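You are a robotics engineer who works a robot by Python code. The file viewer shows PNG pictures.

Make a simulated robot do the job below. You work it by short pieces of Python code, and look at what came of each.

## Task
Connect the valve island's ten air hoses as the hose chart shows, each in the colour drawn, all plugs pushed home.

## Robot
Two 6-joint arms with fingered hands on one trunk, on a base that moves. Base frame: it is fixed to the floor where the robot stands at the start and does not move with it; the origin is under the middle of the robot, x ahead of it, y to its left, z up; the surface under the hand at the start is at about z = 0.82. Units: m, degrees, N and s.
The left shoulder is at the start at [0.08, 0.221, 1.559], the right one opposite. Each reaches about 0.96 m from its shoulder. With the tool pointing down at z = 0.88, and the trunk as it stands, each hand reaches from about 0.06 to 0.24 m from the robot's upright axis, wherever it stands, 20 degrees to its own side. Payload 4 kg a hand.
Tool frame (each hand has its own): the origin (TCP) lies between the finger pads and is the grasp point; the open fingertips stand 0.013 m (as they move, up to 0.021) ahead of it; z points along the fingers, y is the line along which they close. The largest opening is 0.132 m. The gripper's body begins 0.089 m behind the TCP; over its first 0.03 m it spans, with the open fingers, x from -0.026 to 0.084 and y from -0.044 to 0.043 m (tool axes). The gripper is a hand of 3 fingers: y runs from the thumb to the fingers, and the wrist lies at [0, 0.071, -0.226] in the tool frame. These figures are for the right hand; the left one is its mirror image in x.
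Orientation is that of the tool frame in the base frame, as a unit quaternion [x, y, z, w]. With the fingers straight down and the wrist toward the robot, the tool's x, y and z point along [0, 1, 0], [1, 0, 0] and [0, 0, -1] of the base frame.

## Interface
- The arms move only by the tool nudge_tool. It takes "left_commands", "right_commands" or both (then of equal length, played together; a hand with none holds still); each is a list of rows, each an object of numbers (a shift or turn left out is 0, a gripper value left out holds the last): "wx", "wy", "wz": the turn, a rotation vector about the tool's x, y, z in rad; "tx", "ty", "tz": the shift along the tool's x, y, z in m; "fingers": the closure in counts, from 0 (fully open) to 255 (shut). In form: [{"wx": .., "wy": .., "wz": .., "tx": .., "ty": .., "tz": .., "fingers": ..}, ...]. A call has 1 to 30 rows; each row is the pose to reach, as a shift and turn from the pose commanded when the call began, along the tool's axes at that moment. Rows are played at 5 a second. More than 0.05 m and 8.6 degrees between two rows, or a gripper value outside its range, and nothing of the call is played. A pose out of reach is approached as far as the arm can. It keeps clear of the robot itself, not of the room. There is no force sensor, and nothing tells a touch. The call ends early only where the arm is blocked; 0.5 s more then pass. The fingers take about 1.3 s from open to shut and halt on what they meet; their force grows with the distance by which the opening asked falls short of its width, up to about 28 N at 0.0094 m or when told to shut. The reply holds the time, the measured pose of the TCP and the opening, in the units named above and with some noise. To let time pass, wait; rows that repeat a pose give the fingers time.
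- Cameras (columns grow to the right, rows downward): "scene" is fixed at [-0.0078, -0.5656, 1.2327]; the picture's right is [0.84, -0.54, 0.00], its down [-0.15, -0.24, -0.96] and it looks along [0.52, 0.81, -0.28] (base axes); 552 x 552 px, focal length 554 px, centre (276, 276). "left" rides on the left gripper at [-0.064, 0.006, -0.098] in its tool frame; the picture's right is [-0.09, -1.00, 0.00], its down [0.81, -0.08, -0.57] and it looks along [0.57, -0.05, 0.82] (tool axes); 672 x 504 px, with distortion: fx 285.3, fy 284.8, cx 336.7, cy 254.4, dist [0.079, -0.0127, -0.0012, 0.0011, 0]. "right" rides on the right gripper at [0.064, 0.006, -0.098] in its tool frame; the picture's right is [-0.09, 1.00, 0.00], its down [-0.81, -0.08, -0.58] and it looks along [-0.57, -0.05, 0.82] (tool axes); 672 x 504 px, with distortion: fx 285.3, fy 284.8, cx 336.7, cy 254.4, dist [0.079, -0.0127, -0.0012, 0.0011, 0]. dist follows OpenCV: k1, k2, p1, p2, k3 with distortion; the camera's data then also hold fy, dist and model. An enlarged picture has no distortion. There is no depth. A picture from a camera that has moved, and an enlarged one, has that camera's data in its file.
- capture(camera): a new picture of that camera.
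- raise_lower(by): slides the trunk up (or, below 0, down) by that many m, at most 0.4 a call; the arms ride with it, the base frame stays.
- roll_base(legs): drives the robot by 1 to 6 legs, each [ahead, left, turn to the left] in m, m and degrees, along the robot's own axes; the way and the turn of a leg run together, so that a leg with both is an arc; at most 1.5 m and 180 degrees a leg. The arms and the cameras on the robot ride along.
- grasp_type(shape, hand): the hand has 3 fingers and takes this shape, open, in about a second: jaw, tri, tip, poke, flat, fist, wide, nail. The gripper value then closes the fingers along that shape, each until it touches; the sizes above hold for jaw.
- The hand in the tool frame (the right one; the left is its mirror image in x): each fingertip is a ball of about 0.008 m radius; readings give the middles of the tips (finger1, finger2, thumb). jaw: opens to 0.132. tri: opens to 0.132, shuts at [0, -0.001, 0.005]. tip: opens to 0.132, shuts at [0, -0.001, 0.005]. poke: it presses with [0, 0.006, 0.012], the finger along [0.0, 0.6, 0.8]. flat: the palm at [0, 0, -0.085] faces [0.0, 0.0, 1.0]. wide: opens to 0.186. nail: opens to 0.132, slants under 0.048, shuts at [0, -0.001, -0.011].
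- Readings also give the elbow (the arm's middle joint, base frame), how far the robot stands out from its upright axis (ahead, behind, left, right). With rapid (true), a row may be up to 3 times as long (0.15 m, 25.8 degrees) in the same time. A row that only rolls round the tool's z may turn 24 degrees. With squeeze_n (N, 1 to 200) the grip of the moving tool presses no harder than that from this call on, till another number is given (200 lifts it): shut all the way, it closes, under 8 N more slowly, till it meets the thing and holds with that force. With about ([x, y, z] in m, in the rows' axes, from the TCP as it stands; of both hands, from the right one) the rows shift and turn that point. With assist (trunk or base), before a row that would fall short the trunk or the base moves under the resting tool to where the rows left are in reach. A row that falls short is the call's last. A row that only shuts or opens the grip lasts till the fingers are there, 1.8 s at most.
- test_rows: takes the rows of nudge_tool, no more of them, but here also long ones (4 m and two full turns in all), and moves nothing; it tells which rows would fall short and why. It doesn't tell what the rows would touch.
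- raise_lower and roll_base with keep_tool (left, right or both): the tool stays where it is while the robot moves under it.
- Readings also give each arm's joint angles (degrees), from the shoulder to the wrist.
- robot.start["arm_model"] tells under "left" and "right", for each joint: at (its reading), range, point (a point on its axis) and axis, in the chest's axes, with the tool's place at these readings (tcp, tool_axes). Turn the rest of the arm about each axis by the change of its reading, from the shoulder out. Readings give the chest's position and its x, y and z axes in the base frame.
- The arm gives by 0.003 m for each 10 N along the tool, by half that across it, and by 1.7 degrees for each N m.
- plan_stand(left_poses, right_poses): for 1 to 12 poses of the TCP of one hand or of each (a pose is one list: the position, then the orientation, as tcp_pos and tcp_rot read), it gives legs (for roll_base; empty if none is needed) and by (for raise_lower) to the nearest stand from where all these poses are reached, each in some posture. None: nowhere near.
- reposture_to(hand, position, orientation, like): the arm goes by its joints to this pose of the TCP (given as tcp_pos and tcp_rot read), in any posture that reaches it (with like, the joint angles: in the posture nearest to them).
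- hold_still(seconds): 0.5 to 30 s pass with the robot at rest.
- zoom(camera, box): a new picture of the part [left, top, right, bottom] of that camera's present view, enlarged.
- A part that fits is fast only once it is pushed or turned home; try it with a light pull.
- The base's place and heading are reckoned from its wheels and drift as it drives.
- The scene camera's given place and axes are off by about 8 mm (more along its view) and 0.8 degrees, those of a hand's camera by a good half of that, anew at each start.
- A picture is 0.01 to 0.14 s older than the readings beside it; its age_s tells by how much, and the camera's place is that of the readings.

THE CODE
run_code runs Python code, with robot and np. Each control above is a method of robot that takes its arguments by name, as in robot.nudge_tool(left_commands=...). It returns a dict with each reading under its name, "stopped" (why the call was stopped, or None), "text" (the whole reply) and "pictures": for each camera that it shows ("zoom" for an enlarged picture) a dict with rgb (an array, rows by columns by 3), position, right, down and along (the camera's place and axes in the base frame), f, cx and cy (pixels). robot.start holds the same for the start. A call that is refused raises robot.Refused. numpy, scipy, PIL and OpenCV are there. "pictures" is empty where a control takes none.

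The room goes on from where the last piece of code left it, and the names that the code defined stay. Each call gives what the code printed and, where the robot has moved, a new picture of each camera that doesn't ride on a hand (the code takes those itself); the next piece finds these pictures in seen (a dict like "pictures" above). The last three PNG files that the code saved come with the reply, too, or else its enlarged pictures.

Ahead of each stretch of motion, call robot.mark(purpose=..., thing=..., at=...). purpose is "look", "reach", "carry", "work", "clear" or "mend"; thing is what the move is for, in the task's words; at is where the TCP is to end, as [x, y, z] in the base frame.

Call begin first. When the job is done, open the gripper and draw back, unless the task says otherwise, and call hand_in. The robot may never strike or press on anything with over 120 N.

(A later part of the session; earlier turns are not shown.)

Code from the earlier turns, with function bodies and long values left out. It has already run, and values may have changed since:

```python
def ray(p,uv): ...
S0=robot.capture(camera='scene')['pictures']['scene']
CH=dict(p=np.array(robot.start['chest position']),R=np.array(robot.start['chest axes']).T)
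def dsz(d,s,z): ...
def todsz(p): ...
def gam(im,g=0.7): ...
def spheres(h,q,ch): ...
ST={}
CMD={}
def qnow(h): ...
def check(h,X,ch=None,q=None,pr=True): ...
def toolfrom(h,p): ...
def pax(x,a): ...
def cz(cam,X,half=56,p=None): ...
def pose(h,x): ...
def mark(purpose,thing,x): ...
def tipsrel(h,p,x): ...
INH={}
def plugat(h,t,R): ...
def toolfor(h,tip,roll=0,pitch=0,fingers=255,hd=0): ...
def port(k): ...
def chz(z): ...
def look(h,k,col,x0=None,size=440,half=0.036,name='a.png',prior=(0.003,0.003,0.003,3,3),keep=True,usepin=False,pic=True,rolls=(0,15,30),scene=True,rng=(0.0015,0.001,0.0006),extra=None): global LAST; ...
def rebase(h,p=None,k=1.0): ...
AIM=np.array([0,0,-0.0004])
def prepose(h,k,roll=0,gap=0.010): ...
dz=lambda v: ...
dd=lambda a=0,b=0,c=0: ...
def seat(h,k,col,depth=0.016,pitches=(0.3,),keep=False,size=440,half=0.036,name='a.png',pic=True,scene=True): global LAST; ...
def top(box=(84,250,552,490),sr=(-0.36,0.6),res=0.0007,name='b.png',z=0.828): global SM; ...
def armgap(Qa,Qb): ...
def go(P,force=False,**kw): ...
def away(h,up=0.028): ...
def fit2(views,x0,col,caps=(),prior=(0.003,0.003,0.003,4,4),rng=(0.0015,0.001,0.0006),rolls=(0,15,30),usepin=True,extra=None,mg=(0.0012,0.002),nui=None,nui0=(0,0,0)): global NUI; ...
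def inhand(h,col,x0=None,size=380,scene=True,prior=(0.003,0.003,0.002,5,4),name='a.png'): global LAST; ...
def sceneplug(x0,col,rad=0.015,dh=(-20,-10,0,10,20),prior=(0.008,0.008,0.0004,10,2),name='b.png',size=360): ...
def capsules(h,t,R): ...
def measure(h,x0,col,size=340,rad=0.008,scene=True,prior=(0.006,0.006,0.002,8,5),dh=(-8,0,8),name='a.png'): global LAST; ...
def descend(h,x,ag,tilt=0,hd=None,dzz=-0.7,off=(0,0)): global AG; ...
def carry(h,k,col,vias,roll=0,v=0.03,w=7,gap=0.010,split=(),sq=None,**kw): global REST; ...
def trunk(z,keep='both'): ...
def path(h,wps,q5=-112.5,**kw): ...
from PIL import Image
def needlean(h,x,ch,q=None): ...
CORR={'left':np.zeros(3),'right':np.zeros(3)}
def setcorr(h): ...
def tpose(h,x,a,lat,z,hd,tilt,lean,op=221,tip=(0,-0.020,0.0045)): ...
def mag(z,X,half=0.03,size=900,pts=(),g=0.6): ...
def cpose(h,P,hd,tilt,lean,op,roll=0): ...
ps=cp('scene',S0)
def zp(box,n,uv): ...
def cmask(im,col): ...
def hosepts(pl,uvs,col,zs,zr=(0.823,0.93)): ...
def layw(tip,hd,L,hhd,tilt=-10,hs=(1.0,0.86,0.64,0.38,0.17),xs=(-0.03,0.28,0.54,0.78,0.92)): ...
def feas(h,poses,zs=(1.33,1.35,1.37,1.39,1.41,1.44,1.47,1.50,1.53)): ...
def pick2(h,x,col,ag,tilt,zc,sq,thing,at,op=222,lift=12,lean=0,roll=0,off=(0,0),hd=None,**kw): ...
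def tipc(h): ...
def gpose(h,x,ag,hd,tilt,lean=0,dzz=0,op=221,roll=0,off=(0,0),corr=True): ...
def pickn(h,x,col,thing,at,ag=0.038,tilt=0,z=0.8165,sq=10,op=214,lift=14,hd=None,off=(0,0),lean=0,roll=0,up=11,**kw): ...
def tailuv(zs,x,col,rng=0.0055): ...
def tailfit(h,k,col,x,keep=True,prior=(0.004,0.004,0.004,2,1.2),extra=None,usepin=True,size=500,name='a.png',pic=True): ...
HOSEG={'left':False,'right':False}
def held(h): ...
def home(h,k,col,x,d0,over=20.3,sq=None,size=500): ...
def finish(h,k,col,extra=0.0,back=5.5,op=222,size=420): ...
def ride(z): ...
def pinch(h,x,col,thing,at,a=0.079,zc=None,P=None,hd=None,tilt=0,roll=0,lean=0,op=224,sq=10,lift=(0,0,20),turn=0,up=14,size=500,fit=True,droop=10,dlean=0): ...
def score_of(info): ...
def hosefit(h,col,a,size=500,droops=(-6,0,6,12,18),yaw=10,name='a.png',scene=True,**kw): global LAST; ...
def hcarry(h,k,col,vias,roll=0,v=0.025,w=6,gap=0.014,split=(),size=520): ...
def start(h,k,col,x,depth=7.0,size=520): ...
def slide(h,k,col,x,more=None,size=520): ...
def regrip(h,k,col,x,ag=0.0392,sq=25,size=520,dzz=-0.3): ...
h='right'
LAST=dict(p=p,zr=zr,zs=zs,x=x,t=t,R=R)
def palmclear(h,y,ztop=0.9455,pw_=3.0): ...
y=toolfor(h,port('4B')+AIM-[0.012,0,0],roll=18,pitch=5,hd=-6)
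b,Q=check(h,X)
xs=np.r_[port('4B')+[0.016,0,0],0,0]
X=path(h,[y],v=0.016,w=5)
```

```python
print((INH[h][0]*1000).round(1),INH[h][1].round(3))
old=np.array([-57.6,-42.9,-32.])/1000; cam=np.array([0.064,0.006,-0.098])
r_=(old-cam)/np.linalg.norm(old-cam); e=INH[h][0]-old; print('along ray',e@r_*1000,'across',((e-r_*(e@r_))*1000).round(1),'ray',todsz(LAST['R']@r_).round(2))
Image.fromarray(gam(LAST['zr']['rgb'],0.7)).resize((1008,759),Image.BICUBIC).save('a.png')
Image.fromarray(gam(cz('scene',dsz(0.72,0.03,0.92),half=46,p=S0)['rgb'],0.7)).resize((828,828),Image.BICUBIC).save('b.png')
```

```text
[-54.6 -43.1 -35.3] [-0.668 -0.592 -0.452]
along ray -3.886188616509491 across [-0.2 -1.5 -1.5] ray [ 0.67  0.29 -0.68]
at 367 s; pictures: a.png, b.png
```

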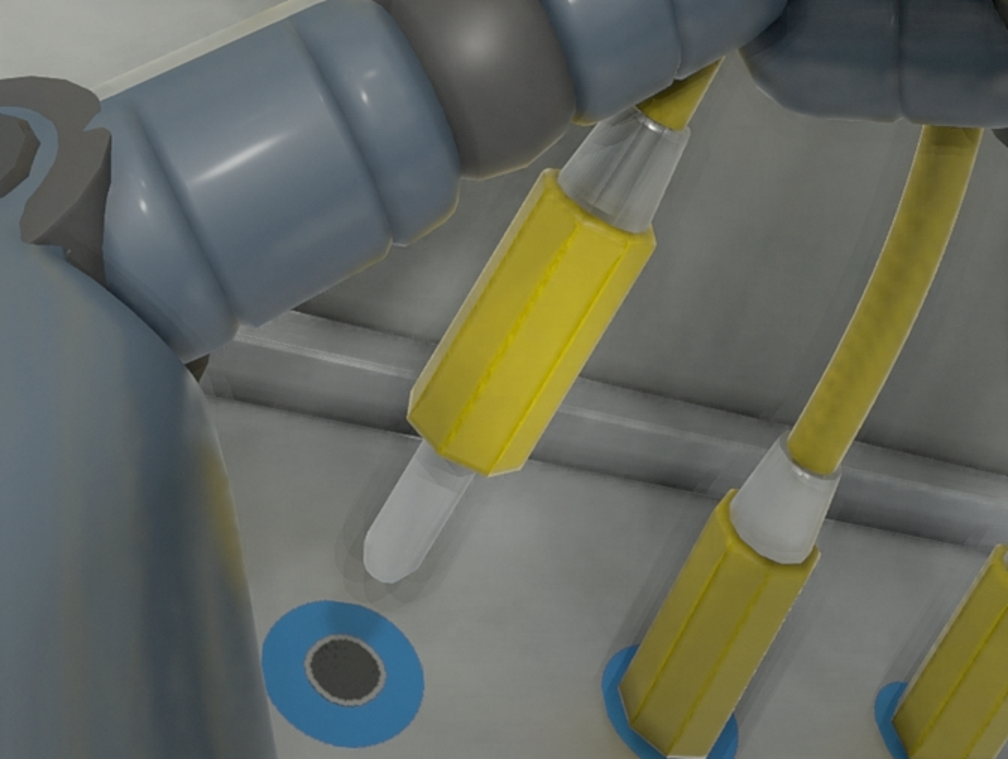

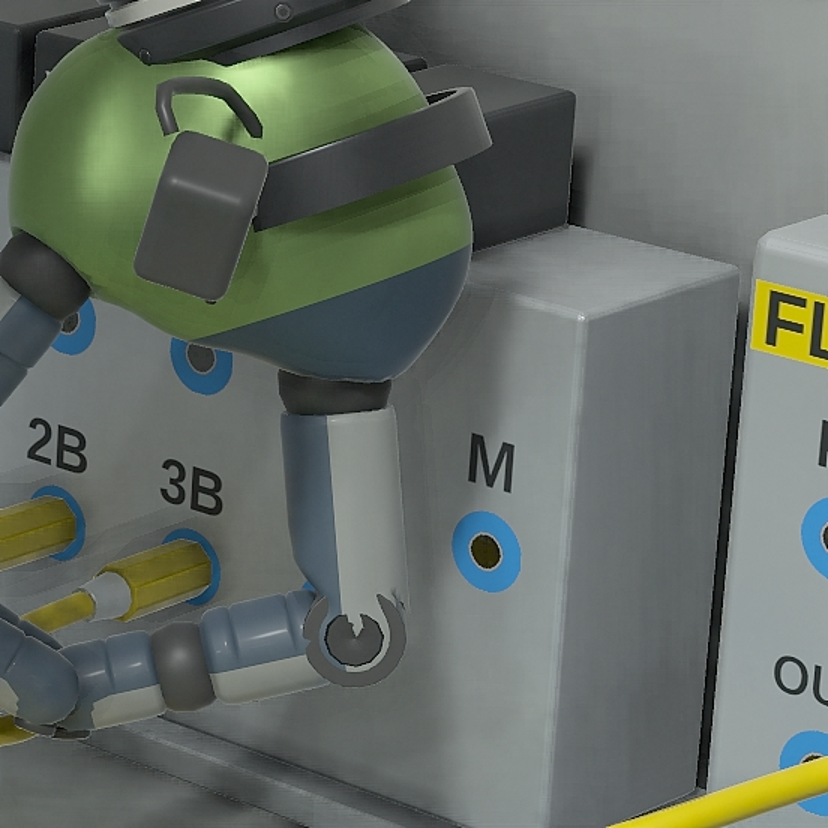

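```python
c=CMD[h].copy(); y=c+dd(0,1.3,-0.2)
mark('work','yellow hose plug into 4B',y+dd(18))
X=np.array([y+dd(v) for v in (5,9.5,12,14.3)]); go({h:X}); print(ST[h+'_fingertips'])
x=look(h,'4B','Y',usepin=True,prior=(0.004,0.004,0.004,5,5),rolls=(22,7,37),size=520,half=0.045,rng=(0.003,0.0018,0.001,0.0006))
Image.fromarray(gam(LAST['zr']['rgb'],0.7)).resize((1008,759),Image.BICUBIC).save('b.png')
Image.fromarray(gam(cz('scene',dsz(0.72,0.03,0.92),half=46,p=S0)['rgb'],0.7)).resize((828,828),Image.BICUBIC).save('c.png')
```

```text
right 4 rows; unreachable [] margin 23@3 clear 0.029@3 q end [ -19.   48.   33.  -24.  -85. -108.] max dq 3.0
[[0.0114, 0.0014, -0.0125], [-0.0119, 0.0041, -0.0111], [0.0004, -0.0068, -0.0127]]
ring 77 [-0.3 -1.2 -0.8] rp37/39 rb79/84 rf15/15 rh2/6 sd [0.6 0.2 0.6 0.5 1. ] 
 tip-port [ 1.5 -2.5 -0.8] hd,pitch,roll [-9.5  4.6 13.5] | vs model [-0.  -1.6 -1.6 -2.4 -1.7] | tool-cmd [ 0.3  0.2 -1.8] [ 0.04 -0.33  0.05] lean -3.0
at 369 s; pictures: scene, a.png, b.png, c.png
```

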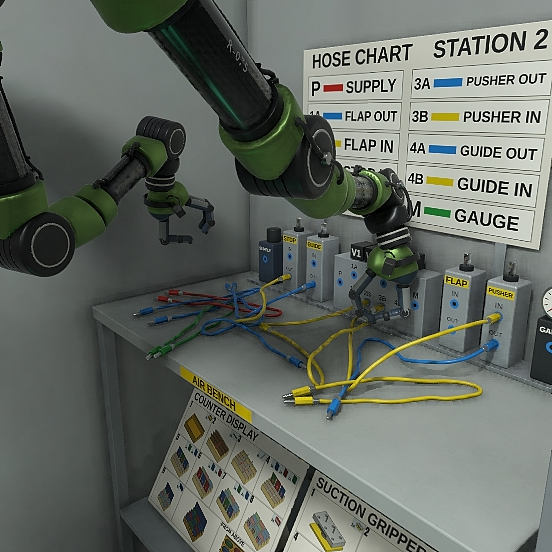

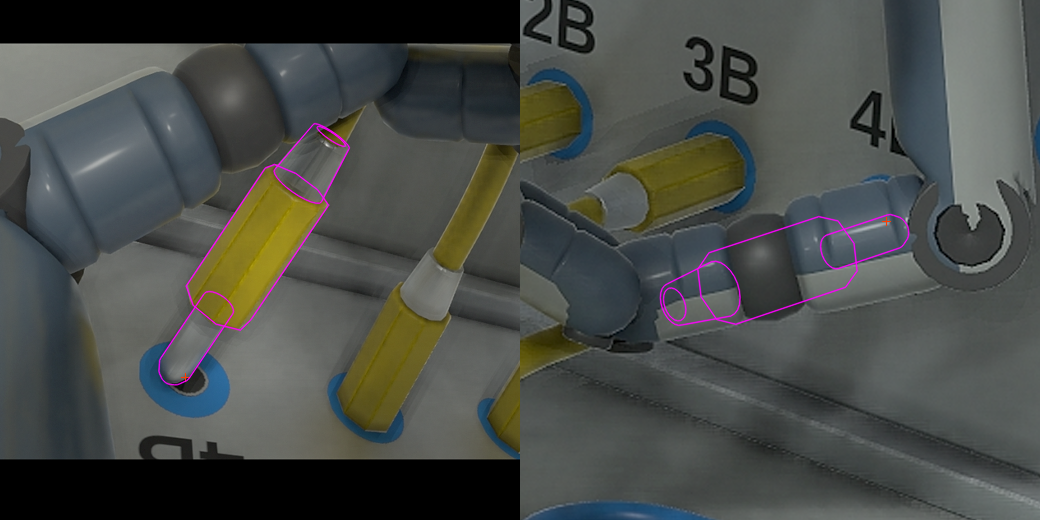

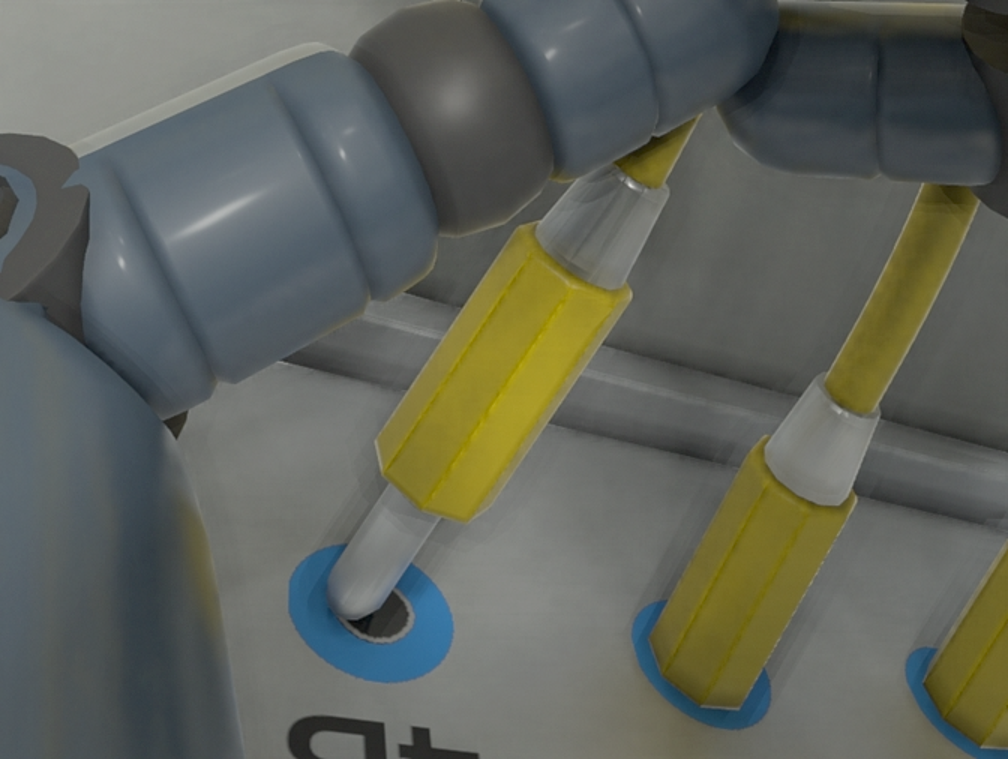

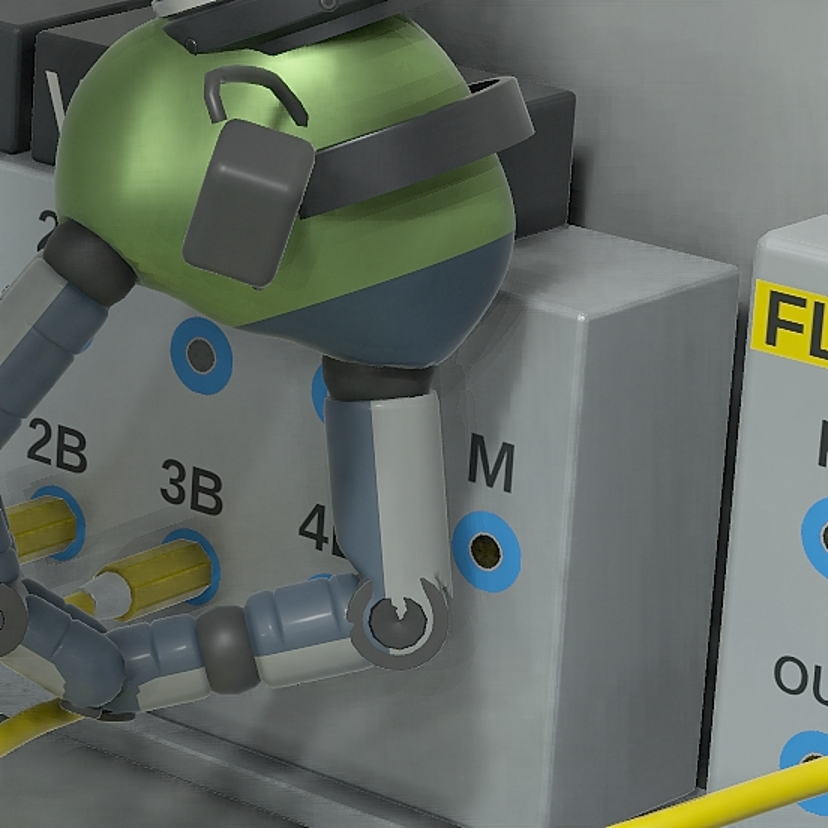

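```python
zr=LAST['zr']; o,v=ray(zr,(356/1.5,591/1.5)); o,v=todsz(o),todsz(v)
for dd_ in (-0.004,-0.0029,-0.002): print(dd_,((o+v*(0.7332+dd_-o[0])/v[0]-port('4B'))*1000).round(1))
c=CMD[h].copy()
X=np.array([c+dd(-1.5,1.2,0),c+dd(-1.5,2.8,-0.2),c+dd(0.5,2.8,-0.2),c+dd(2.0,2.0,0)]); go({h:X}); print(ST[h+'_fingertips'])
x=look(h,'4B','Y',usepin=True,prior=(0.004,0.004,0.004,5,5),rolls=(22,7,37),size=520,half=0.045,rng=(0.003,0.0018,0.001,0.0006))
Image.fromarray(gam(LAST['zr']['rgb'],0.7)).resize((1008,759),Image.BICUBIC).save('b.png')
```

```text
-0.004 [-4.  -3.4  2.4]
-0.0029 [-2.9 -2.9  1.2]
-0.002 [-2.  -2.5  0.2]
right 4 rows; unreachable [] margin 21@3 clear 0.027@3 q end [ -19.   49.   31.  -24.  -84. -107.] max dq 2.0
[[0.0114, 0.0014, -0.0125], [-0.0119, 0.0041, -0.0111], [0.0004, -0.0068, -0.0127]]
ring 78 [-0.4 -1.  -0.7] rp39/41 rb80/83 rf16/16 rh4/6 sd [0.5 0.2 0.5 0.5 0.9] 
 tip-port [ 2.1 -0.6 -0.5] hd,pitch,roll [-10.6   5.7  17.5] | vs model [ 0.5 -0.1 -0.5 -1.   1.1] | tool-cmd [-1.6  0.3 -0.9] [-0.06 -0.32  0.04] lean -2.9
at 370 s; pictures: scene, a.png, b.png
```

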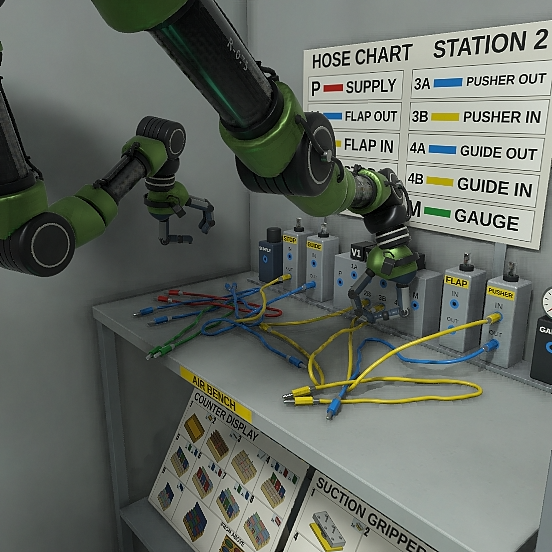

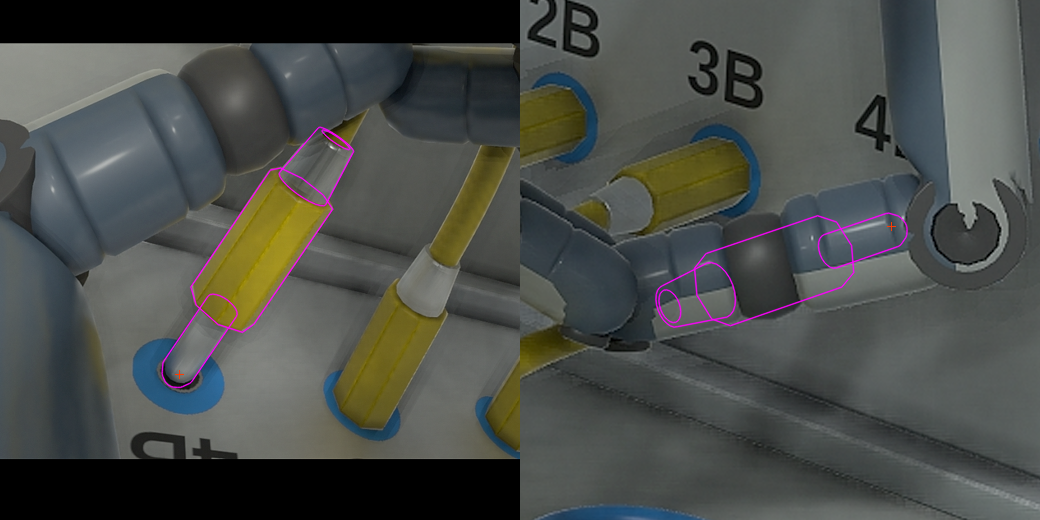

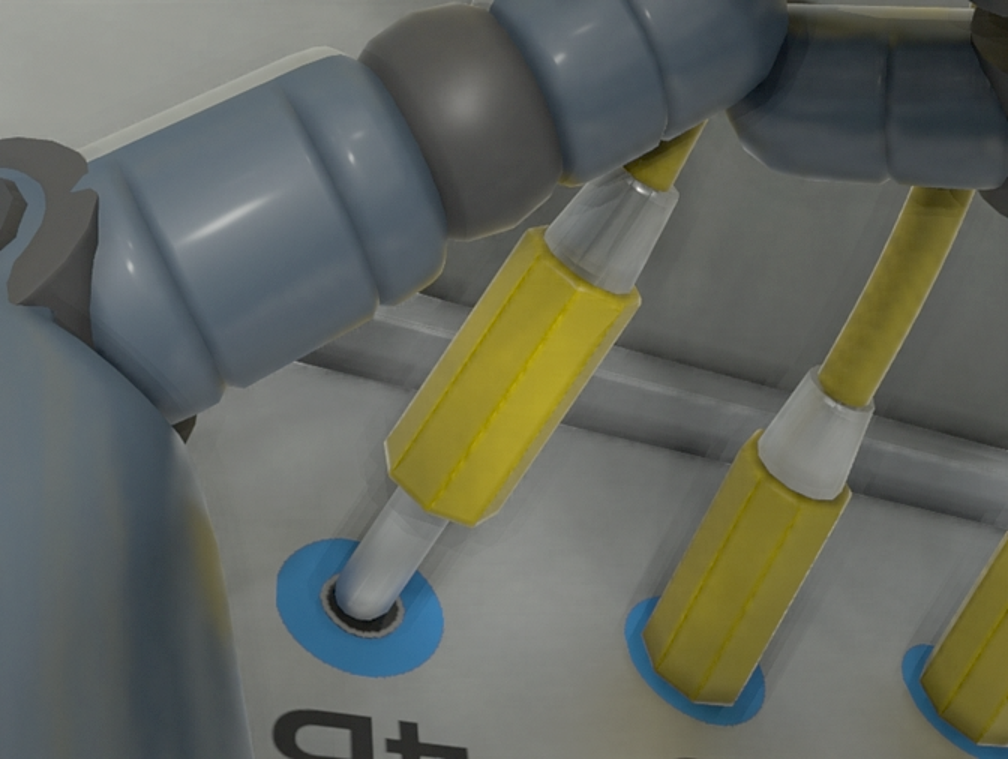

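```python
c=CMD[h].copy(); X=[]
for v,dt,dh in (((2.5,-0.5,0.3),1.2,-0.5),((4.5,-2.5,1.5),2.2,-1.5),((5.5,-5.5,3),3,-3),((6,-8.5,4.3),3.5,-4.5)):
    y=c+dd(*v); y[4]+=dt; y[3]+=dh; X.append(y)
print([palmclear(h,y)[0] for y in [c]+X])
go({h:np.array(X)}); print(ST[h+'_fingertips'])
x=look(h,'4B','Y',x0=np.r_[port('4B')+[0.005,0,0],-4,3],usepin=False,prior=(0.004,0.002,0.002,6,5),rolls=(22,7,37),size=520,half=0.045,rng=(0.003,0.0018,0.001,0.0006))
Image.fromarray(gam(LAST['zr']['rgb'],0.7)).resize((1008,759),Image.BICUBIC).save('b.png')
```

```text
[0.0016, 0.0014, 0.0022, 0.0037, 0.0054]
right 4 rows; unreachable [] margin 23@0 clear 0.028@0 q end [ -18.   45.   40.  -23.  -86. -105.] max dq 3.0
[[0.0114, 0.0014, -0.0125], [-0.0119, 0.0041, -0.0111], [0.0006, -0.0062, -0.0126]]
ring 74 [-1.  -0.8 -1.3] rb82/83 rf19/19 rh6/8 sd [0.6 0.3 0.5 0.5 0.8] 
 tip-port [ 7.8  1.1 -1.9] hd,pitch,roll [ 1.6 -0.6 25.6] | vs model [ 1.7 16.  -9.5 16.7 -9.1] | tool-cmd [-2.3  0.5 -1.3] [ 0.21  0.1  -0.2 ] lean -2.4
at 371 s; pictures: scene, a.png, b.png
```

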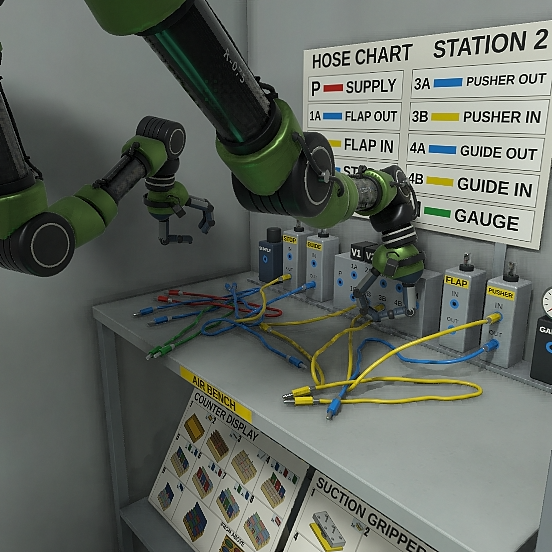

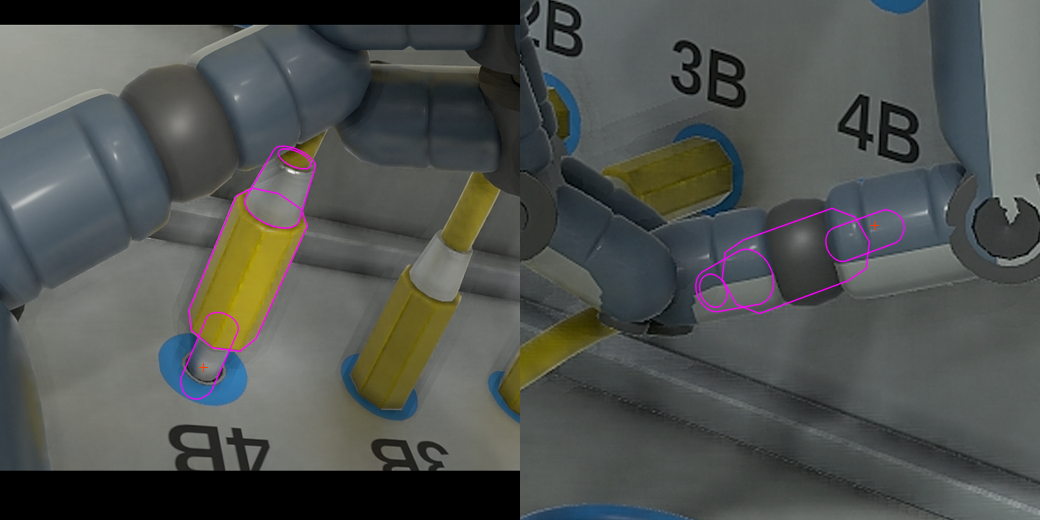

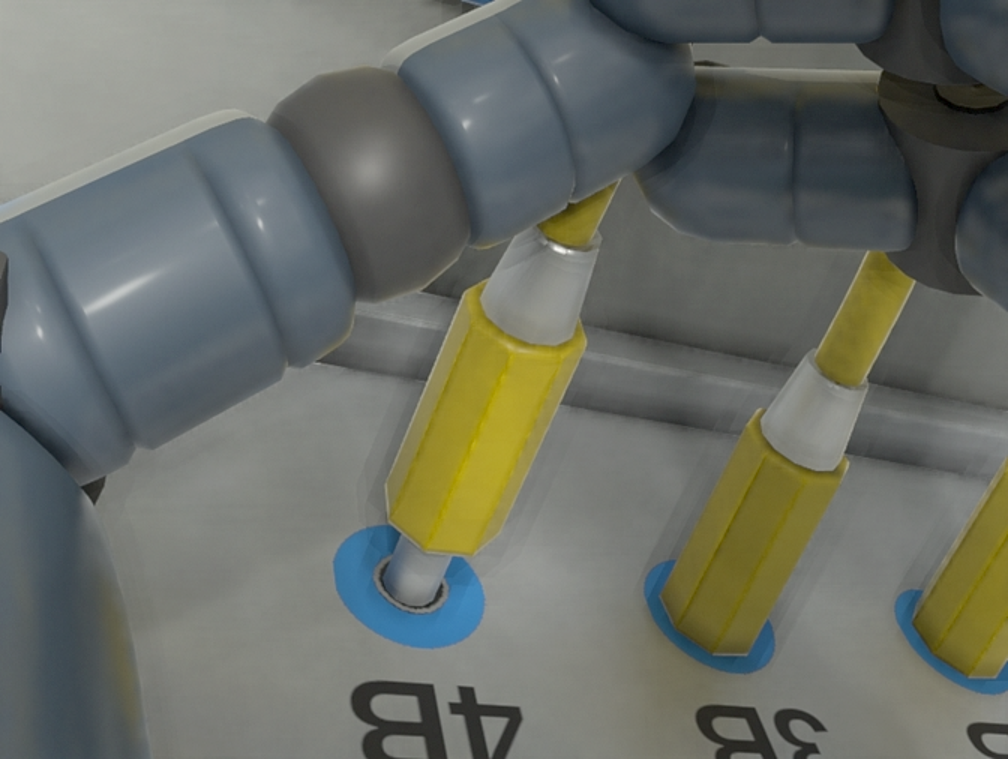

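```python
k='4B'; col='Y'
t,R=LAST['t'],LAST['R']; CORR[h]=CMD[h][:3]-todsz(t); cen=todsz(t+R@tipc(h)); xs=np.r_[port(k)+[0.005,0,0],0,1.5]
a0=xs[0]-cen[0]; e=(cen-pax(xs,a0))*1000; c=CMD[h].copy(); print(a0,e,c.round(3),CORR[h])
X=[]
for a_,hd_,tl,rl,op,f in ((a0-0.001,27,-4,19.5,240,0.9),(a0-0.004,20,0,21,234,0.7),(a0-0.009,13,3,23,231,0.45),(0.056,7,6,24,228,0.2),(0.048,2,8,25,225,0),(0.0395,0,8,25,226,0)):
    X.append(gpose(h,xs,a_,hd_,tl,0,e[2]*f-(1-f)*1.5,op=op,off=(0,e[1]*f),roll=rl))
X=np.array(X); print(X.round(3),[palmclear(h,y)[0] for y in X]); check(h,X)
```

```text
0.071440893963165 [-0.0245 -4.5531  9.3937] [  0.665   0.055   0.865  33.327  -7.542  18.    255.      0.   ] [ 0.0023 -0.0005  0.0013]
[[  0.667   0.057   0.864  27.     -4.     19.5   240.      0.   ]
 [  0.671   0.058   0.862  20.      0.     21.    234.      0.   ]
 [  0.677   0.06    0.86   13.      3.     23.    231.      0.   ]
 [  0.685   0.062   0.857   7.      6.     24.    228.      0.   ]
 [  0.694   0.063   0.856   2.      8.     25.    225.      0.   ]
 [  0.702   0.063   0.856   0.      8.     25.    226.      0.   ]] [0.0108, 0.0169, 0.0207, 0.0237, 0.023, 0.0163]
right 6 rows; unreachable [] margin 27@1 clear 0.037@0 q end [-15.  37.  53. -17. -86. -73.] max dq 7.0
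at 371 s; pictures: none, as the robot has not moved
```

```python
X[:,6]=[238,229,225,224,224,225]
mark('reach','yellow hose plug',X[-1]); go({h:X}); print(ST[h+'_fingertips']); HOSEG[h]=False
x=seat(h,k,col,0.005,pitches=(5,1.5,-2.5),size=520,half=0.04,keep=True); CORR[h]=CMD[h][:3]-todsz(LAST['t'])
print('tips',tipsrel(h,dict(LAST['p'],position=LAST['p']['position']+LAST['t']-toolfrom(h,LAST['p'])[0]),x).round(1).tolist())
```

```text
right 6 rows; unreachable [] margin 27@1 clear 0.037@0 q end [-15.  37.  53. -17. -86. -73.] max dq 7.0
[[0.0129, 0.0148, -0.0104], [-0.0125, 0.0157, -0.0108], [0.0003, -0.0172, -0.0125]]
ring 71 [-0.6  0.6 -0.6] rb33/75 rf19/20 rh3/10 sb48/55 sf10/22 sh10/10 sd [0.2 0.2 0.2 0.3 0.3] 
 DEPTH 5.2 [-0.  -0.1] hd,pitch [-3.2  5.6] | tool-cmd [-1.  -0.2 -1.5] [ 0.   -0.21 -0.22] lean -3.0
tips [[52.3, 11.7, 5.9], [27.0, 13.7, 7.6], [37.6, -17.4, -5.3]]
at 373 s; pictures: scene, a.png
```

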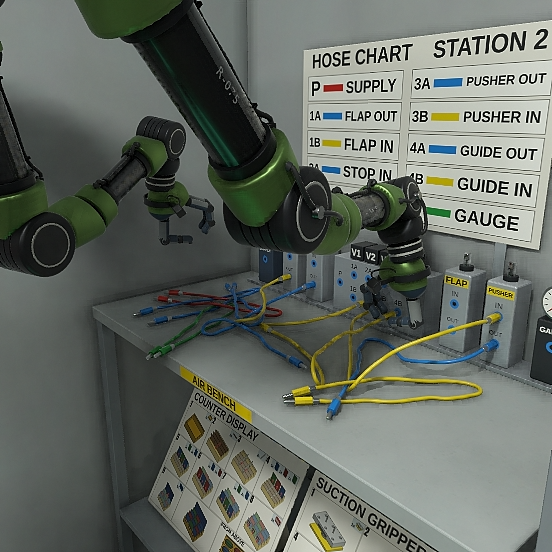

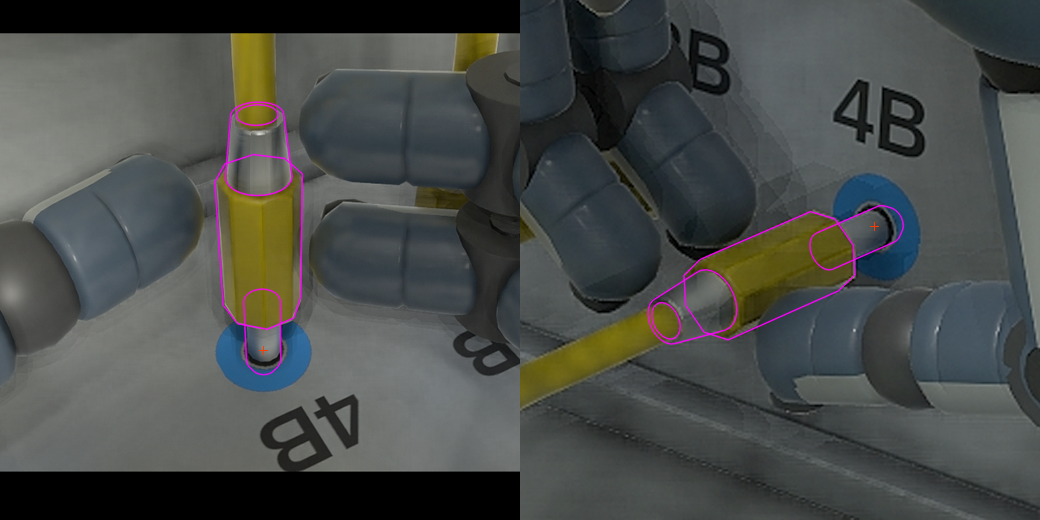

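```python
x=regrip(h,k,col,x)
d0=x[0]-port(k)[0]
x=home(h,k,col,x,d0,over=21)
```

```text
right 2 rows; unreachable [] margin 29@0 clear 0.061@0 q end [-16.  35.  55. -17. -86. -70.] max dq 0.0
adj [-0.   2.8 -1.4] [-2.   1.6] [[0.0123, 0.0108, -0.0111], [-0.012, 0.0118, -0.0113], [0.0003, -0.0103, -0.013]]
ring 69 [ 0.2 -0.8 -0.1] rb28/44 rf8/14 rh10/10 sb40/44 sf5/12 sh10/10 sd [0.2 0.2 0.2 0.3 0.3] 
 DEPTH 4.6 [0.2 0.1] hd,pitch [-4.2  4.2] | tool-cmd [-1.5 -0.  -1.7] [ 0.02 -0.43 -0.11] lean -2.6
[-39.1  -2.7 -10.7] [-0.996 -0.071  0.062]
right 7 rows; unreachable [] margin 29@0 clear 0.028@6 q end [-14.  43.  42. -16. -83. -75.] max dq 1.0
[[0.0123, 0.0108, -0.0111], [-0.012, 0.0118, -0.0113], [0.0003, -0.0103, -0.013]]
ring 60 [-0.6  0.1 -0.6] rb25/42 rf8/15 rh6/9 sb35/40 sf6/14 sh9/10 sd [0.2 0.2 0.2 0.4 0.3] 
 DEPTH 16.1 [ 0.3 -0.3] hd,pitch [ 0.2 -0.1] | tool-cmd [-5.3  0.2 -1.9] [ 0.03 -0.18 -0.22] lean -1.5
at 377 s; pictures: scene, a.png
```

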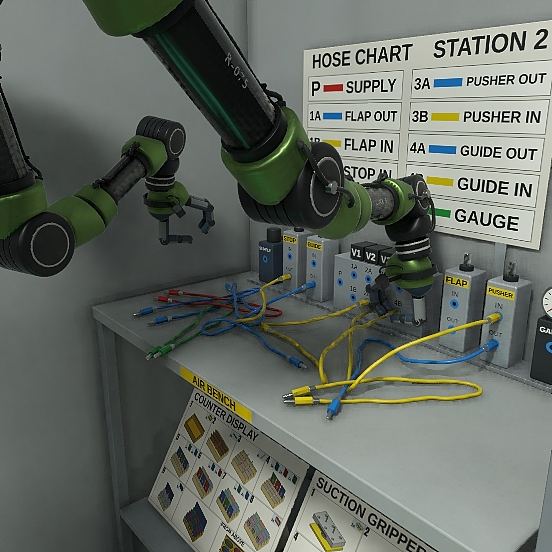

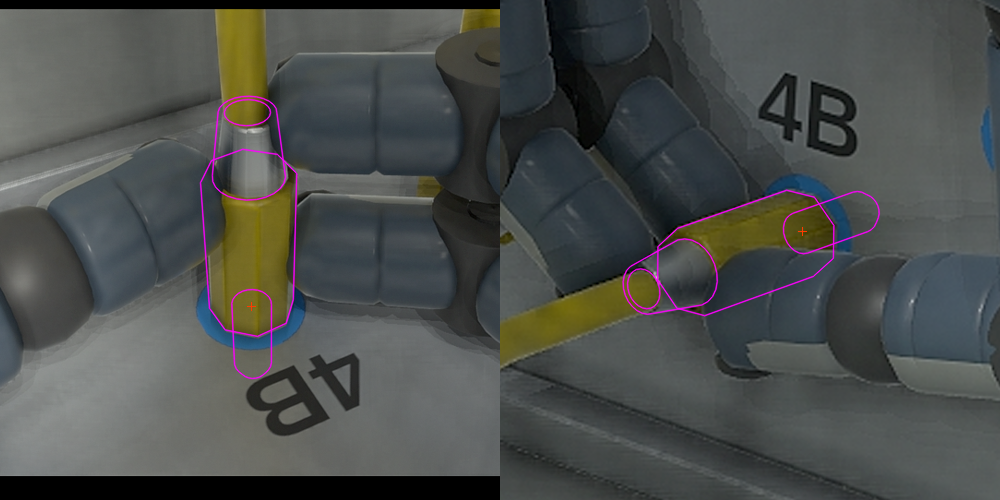

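```python
x=finish(h,k,col,back=6.0)
top(sr=(-0.36,0.6),name='b.png')
```

```text
ring 63 [ 0.6 -0.2  0.7] rb25/43 rf7/14 rh5/9 sb34/39 sf5/12 sh10/10 sd [0.2 0.2 0.2 0.4 0.3] 
 DEPTH 16.2 [ 0.4 -0.4] hd,pitch [ 0.4 -0.2] | tool-cmd [-0.2  0.  -1.3] [ 0.07 -0.07 -0.05] lean -3.1
after pull 16.2
ring 61 [-0.   0.2  0. ] rb50/73 rf21/22 rh3/10 sb38/52 sf22/23 sh5/10 sd [0.2 0.2 0.2 0.3 0.3] 
 DEPTH 16.3 [ 0.  -0.3] hd,pitch [-0.9 -0.2] | tool-cmd [-1.4  0.5 -0.2] [ 0.08  0.07 -0.08] lean -2.9
at 379 s; pictures: scene, a.png, b.png
```

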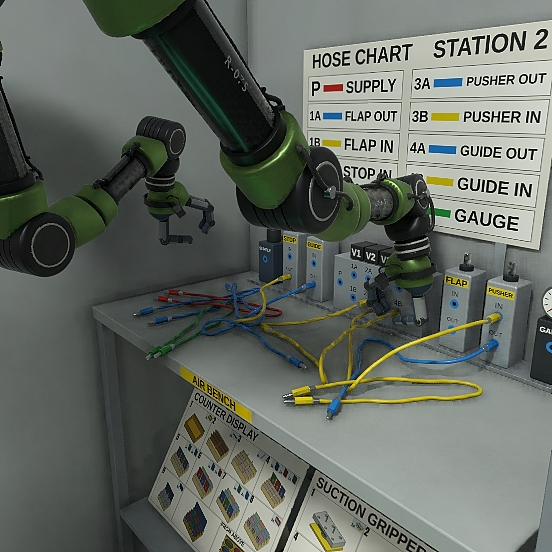

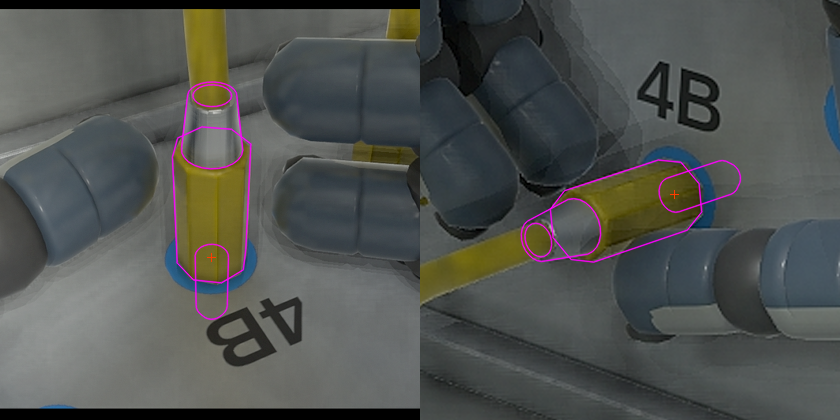

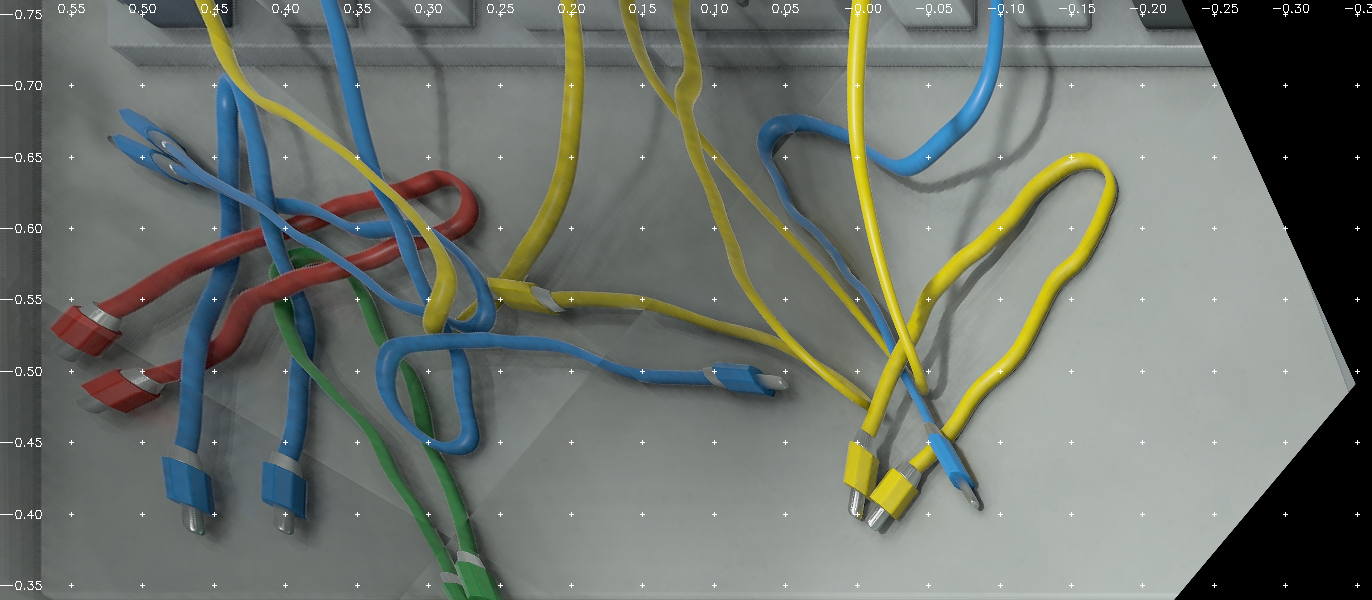

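```python
z1=cz('scene',dsz(0.48,-0.035,0.835),half=46,p=S0); z2=cz('scene',dsz(0.55,0.2,0.835),half=46,p=S0)
Image.fromarray(gam(z1['rgb'],0.8)).resize((1104,1104),Image.BICUBIC).save('a.png')
Image.fromarray(gam(z2['rgb'],0.7)).resize((1104,1104),Image.BICUBIC).save('b.png')
```

```text
at 379 s; pictures: a.png, b.png
```

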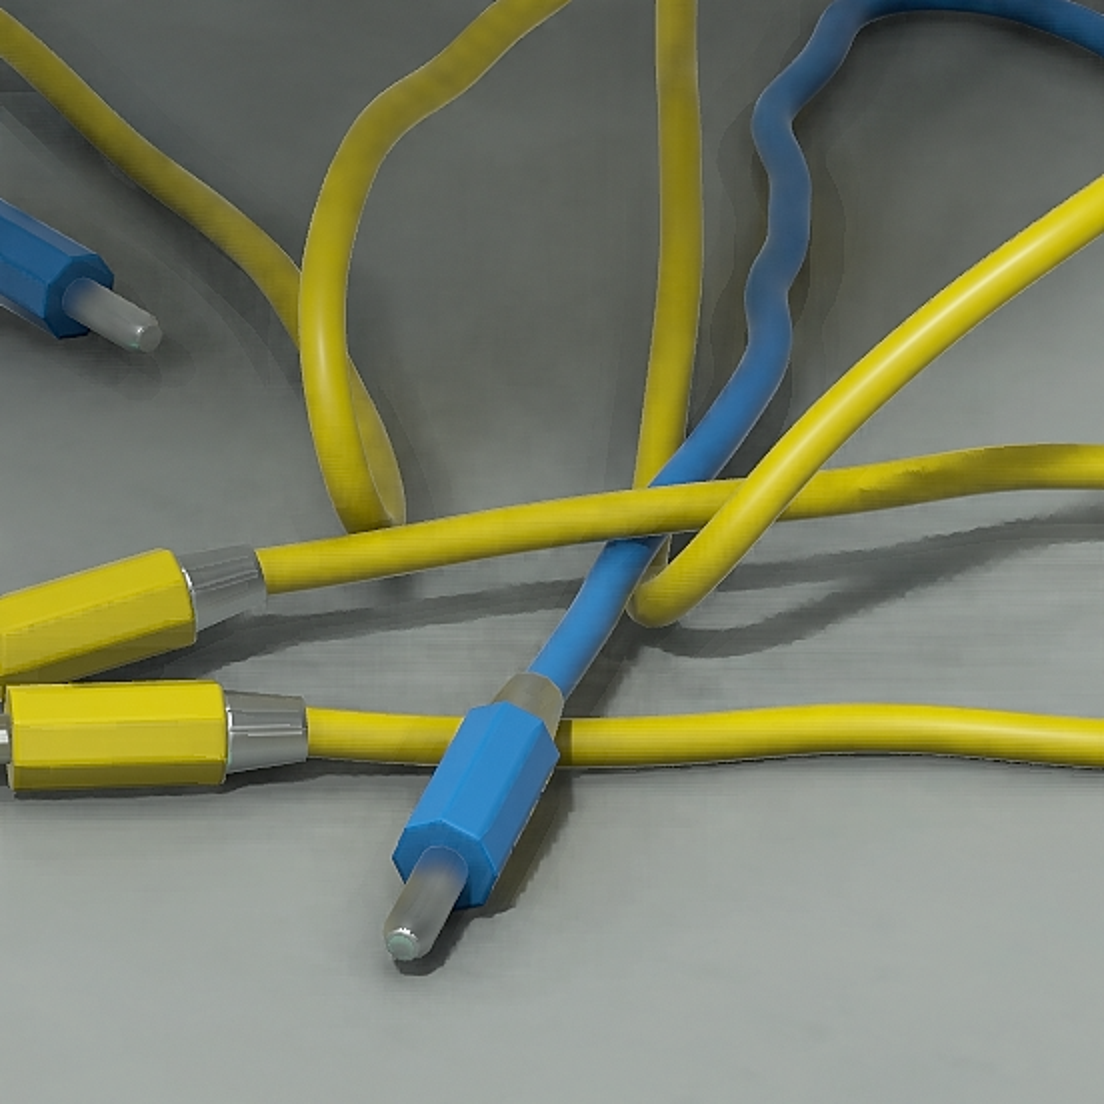

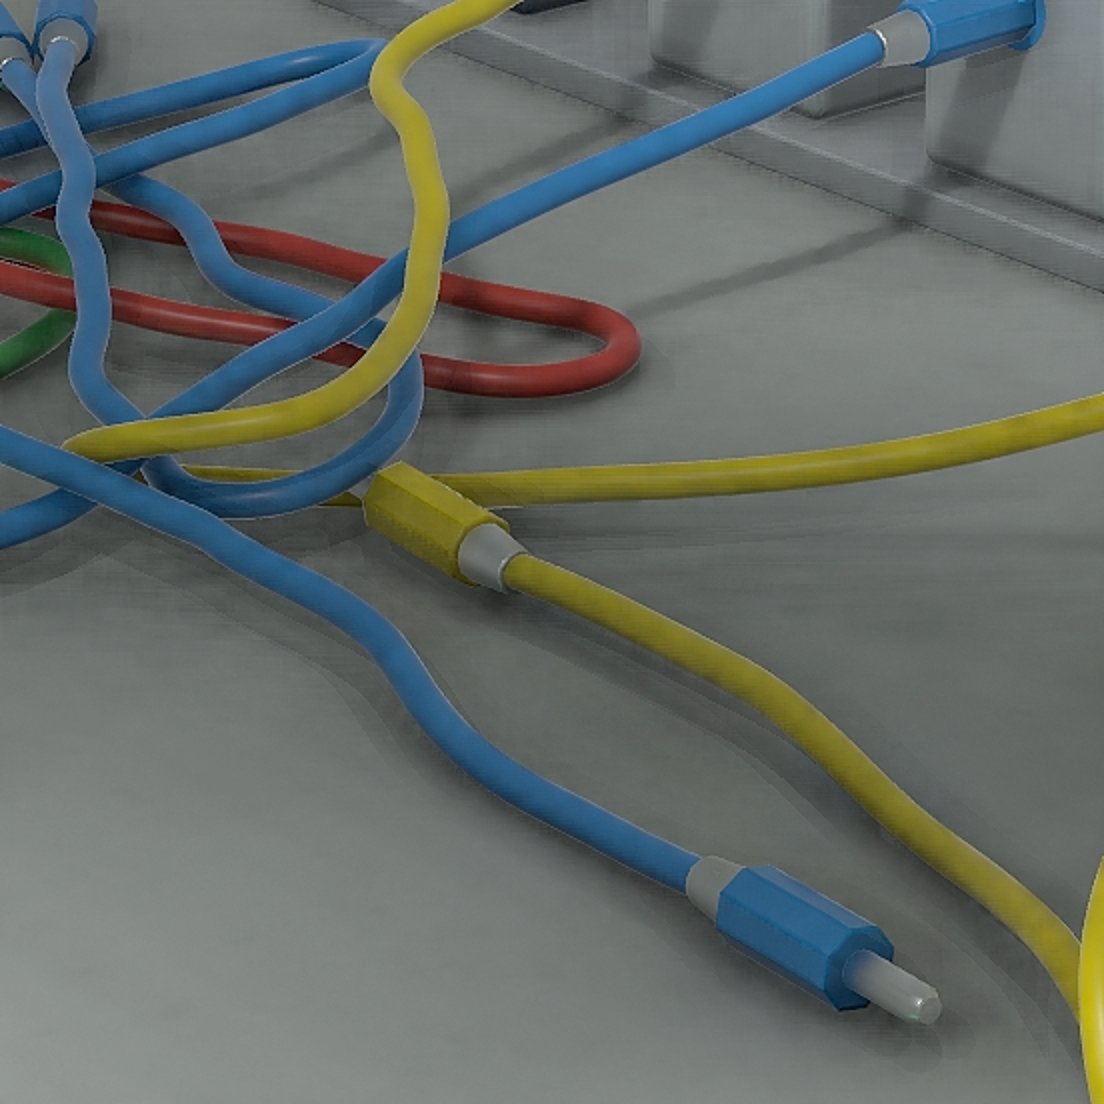

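```python
xY=sceneplug([0.555,0.262,0.833,84,3],'Y',prior=(0.008,0.008,0.003,10,4),name='a.png',size=500)
xB=sceneplug([0.408,-0.083,0.828,-147,-7],'B',prior=(0.008,0.008,0.002,10,4),name='b.png',size=500)
gY=pax(xY,0.08); gB=pax(xB,0.064); print(gY,gB)
INH['left']=(np.array([0.078,-0.008,-0.005]),np.array([0.985,-0.17,0.03]))
feas('left',[np.r_[gY[:2],0.865,84,0,0,208,0],np.r_[gY[:2],0.816,84,0,0,208,0],prepose('left','GUIDE_IN',0,0.014),gpose('left',np.r_[port('GUIDE_IN')+[0.02,0,0],0,0],0.039,0,4)])
feas('right',[np.r_[gB[:2],0.865,-147,0,0,208,0],np.r_[gB[:2],0.82,-147,0,0,208,0],gpose('right',np.r_[port('3A')+[-0.014,0,0],0,0],0.064,10,4),gpose('right',np.r_[port('3A')+[0.02,0,0],0,0],0.039,0,4)])
print(qnow('left'),qnow('right'))
```

```text
[ 0.5515  0.2573  0.8315 85.5331  2.3556 17.34  ] sp11/22 sb53/70 sf24/24 sh3/9 sd [3.1 4.  2.  0.4 0.4]
[   0.4068   -0.082     0.8275 -152.7693   -6.5465    4.2602] sp43/46 sb73/78 sd [2.2 2.2 1.9 0.3 0.5]
[0.5452 0.1776 0.8283] [ 0.4634 -0.0529  0.8348]
1.33    --     |    --     |  87/ -108 |  64/ -105
1.35    --     |    --     |  86/ -106 |  62/ -103
1.37    --     |    --     |  83/ -104 |  59/ -100
1.39    --     |    --     |  81/ -101 |  56/  -98
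1.41    --     |    --     |  79/  -99 |  52/  -95
1.44    --     |    --     |  74/  -95 |  46/  -91
1.47    --     |  45/ -115 |  69/  -92 |  37/  -85
1.5    --     |  32/ -106 |  64/  -88 |  19/  -77
1.53  41/ -112 |    --     |  57/  -83 |    --    
1.33    --     |    --     |  67/ -111 |  38/ -106
1.35    --     |    --     |  65/ -109 |  34/ -103
1.37    --     |    --     |  62/ -107 |  28/  -99
1.39    --     |    --     |  59/ -105 |    --    
1.41    --     |    --     |  56/ -102 |    --    
1.44    --     |  88/ -112 |  50/  -98 |    --    
1.47  91/ -114 |  83/ -107 |  42/  -93 |    --    
1.5  86/ -109 |  76/ -103 |  31/  -87 |    --    
1.53  80/ -105 |  69/  -98 |    --     |    --    
[  18.9    6.   115.9  -12.9 -115.4  -40.5] [-14.5  40.2  47.4 -16.  -85.2 -75.9]
at 379 s; pictures: a.png, b.png
```

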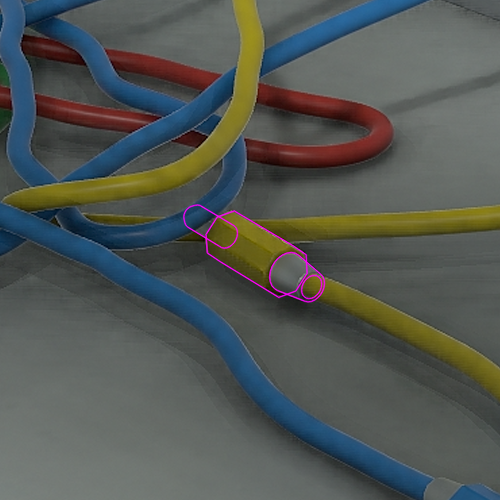

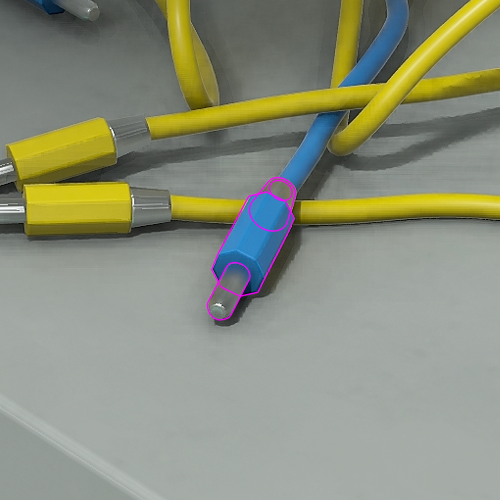

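```python
print(todsz(ps['position']))
```

```text
[-0.0798 -0.5519  1.2303]
at 379 s; pictures: none, as the robot has not moved
```

```python
def sight(h,q,pts,ch=None):
    o=np.array(ps['position']); out=[]
    for P in pts:
        v=dsz(*P[:3])-o; L=np.linalg.norm(v); v=v/L
        out.append(round(min(np.linalg.norm(np.cross(X-o,v))-r for X,r in spheres(h,q,ch or CH)),3))
    return out
ch=chz(1.475); pts=[port('GUIDE_IN'),port('GUIDE_IN')-[0.07,0,0],gY,xY]
for w in ([0.66,0.0,0.96,0,0,0],[0.62,-0.08,0.97,-20,0,0],[0.58,-0.12,0.98,-60,0,0],[0.6,-0.2,0.98,-60,0,0],[0.62,-0.2,1.05,-30,0,0]):
    y=np.r_[w,208,0]; X=path('right',[y],start=CMD['right']+dz(95),ch=ch); b,Q=check('right',X,ch); print(w,X[-1,7].round(0),sight('right',Q[-1],pts,ch))
    XL=path('left',[np.r_[gY[:2],0.865,85,0,0,208,0]],start=CMD['left']+dz(69),ch=ch); b,QL=check('left',XL,ch,pr=False)
    c0=CH; CH=ch; print('gap',armgap(QL,Q)); CH=c0
print(XL[-1],b)
```

```text
right 5 rows; unreachable [] margin 10@4 clear 0.038@0 q end [ -19.   37.   58.  -39. -105.  -78.] max dq 7.0
[0.66, 0.0, 0.96, 0, 0, 0] 0.0 [np.float64(0.071), np.float64(0.069), np.float64(0.144), np.float64(0.128)]
gap 0.0500426481821978
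right 6 rows; unreachable [] margin 2@5 clear 0.041@0 q end [ -12.   22.   83.  -39. -113.  -67.] max dq 9.0
[0.62, -0.08, 0.97, -20, 0, 0] 12.0 [np.float64(0.02), np.float64(0.007), np.float64(0.068), np.float64(0.049)]
gap 0.09521171064210607
right 11 rows; unreachable [] margin 2@10 clear 0.040@0 q end [  -5.    6.  106.  -20. -113.  -26.] max dq 8.0
[0.58, -0.12, 0.98, -60, 0, 0] 35.0 [np.float64(0.027), np.float64(0.017), np.float64(0.041), np.float64(0.016)]
gap 0.13430054786093532
right 11 rows; unreachable [] margin 2@10 clear 0.039@0 q end [   5.   12.  100.  -21. -113.  -38.] max dq 7.0
[0.6, -0.2, 0.98, -60, 0, 0] 31.0 [np.float64(0.006), np.float64(-0.012), np.float64(0.024), np.float64(0.002)]
gap 0.2007203010728868
right 9 rows; unreachable [] margin 2@8 clear 0.039@0 q end [   2.   18.  102.  -37. -113.  -72.] max dq 8.0
[0.62, -0.2, 1.05, -30, 0, 0] 23.0 [np.float64(-0.007), np.float64(-0.019), np.float64(0.039), np.float64(0.022)]
gap 0.22416478525897776
[  0.5452   0.1776   0.865   85.       0.       0.     208.      21.3377] []
at 379 s; pictures: none, as the robot has not moved
```

```python
h='right'; a1=away(h,0.028); a1[0]-=0.004
mark('clear','yellow hose plug',a1); go({h:path(h,[CMD[h]+0.4*(a1-CMD[h]),a1],v=0.014,auto=False)})
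ride(1.478)
yl=np.r_[gY[:2],0.865,85,0,0,208,0]; mark('reach','yellow hose',yl)
XL=path('left',[[0.545,0.26,0.96,80,0,0,208,0],yl]); XR=path('right',[[0.645,-0.035,0.97,-10,0,0,208,0]])
go({'left':XL,'right':XR}); print(CMD)
h='left'; x=measure(h,xY,'Y',size=520); setcorr(h)
Image.fromarray(gam(LAST['p']['rgb'],0.8)).save('b.png')
```

```text
right 4 rows; unreachable [] margin 25@3 clear 0.037@0 q end [-14.  36.  59. -16. -90. -78.] max dq 6.0
trunk 1.4793 [array([-2.9,  0.2, -4.6]), array([-0.6,  0.9, -1.1])]
left 10 rows; unreachable [] margin 1@0 clear 0.108@0 q end [ -19.   11.   83.    2. -110.   15.] max dq 9.0
right 6 rows; unreachable [] margin 3@5 clear 0.055@0 q end [ -16.   34.   63.  -39. -112.  -74.] max dq 6.0
arm gap 0.079
{'left': array([  0.5452,   0.1776,   0.865 ,  85.    ,   0.    ,   0.    , 208.    ,  23.6282]), 'right': array([  0.645,  -0.035,   0.97 , -10.   ,  -0.   ,   0.   , 208.   ,   0.   ])}
lp7/23 lb62/75 lf14/22 lh10/10 sb24/31 sf15/15 sh11/11 sd [0.7 1.  0.4 0.3 0.5] shift [-0.3  0.1 -0. ] 
 plug [ 0.5554  0.2615  0.8295 84.8943  2.3085 48.7973] centre z 0.8284
corr [1.4 1.2 3.6] meas-vis [-0.1 -0.1 -0.5]
at 383 s; pictures: scene, a.png, b.png
```

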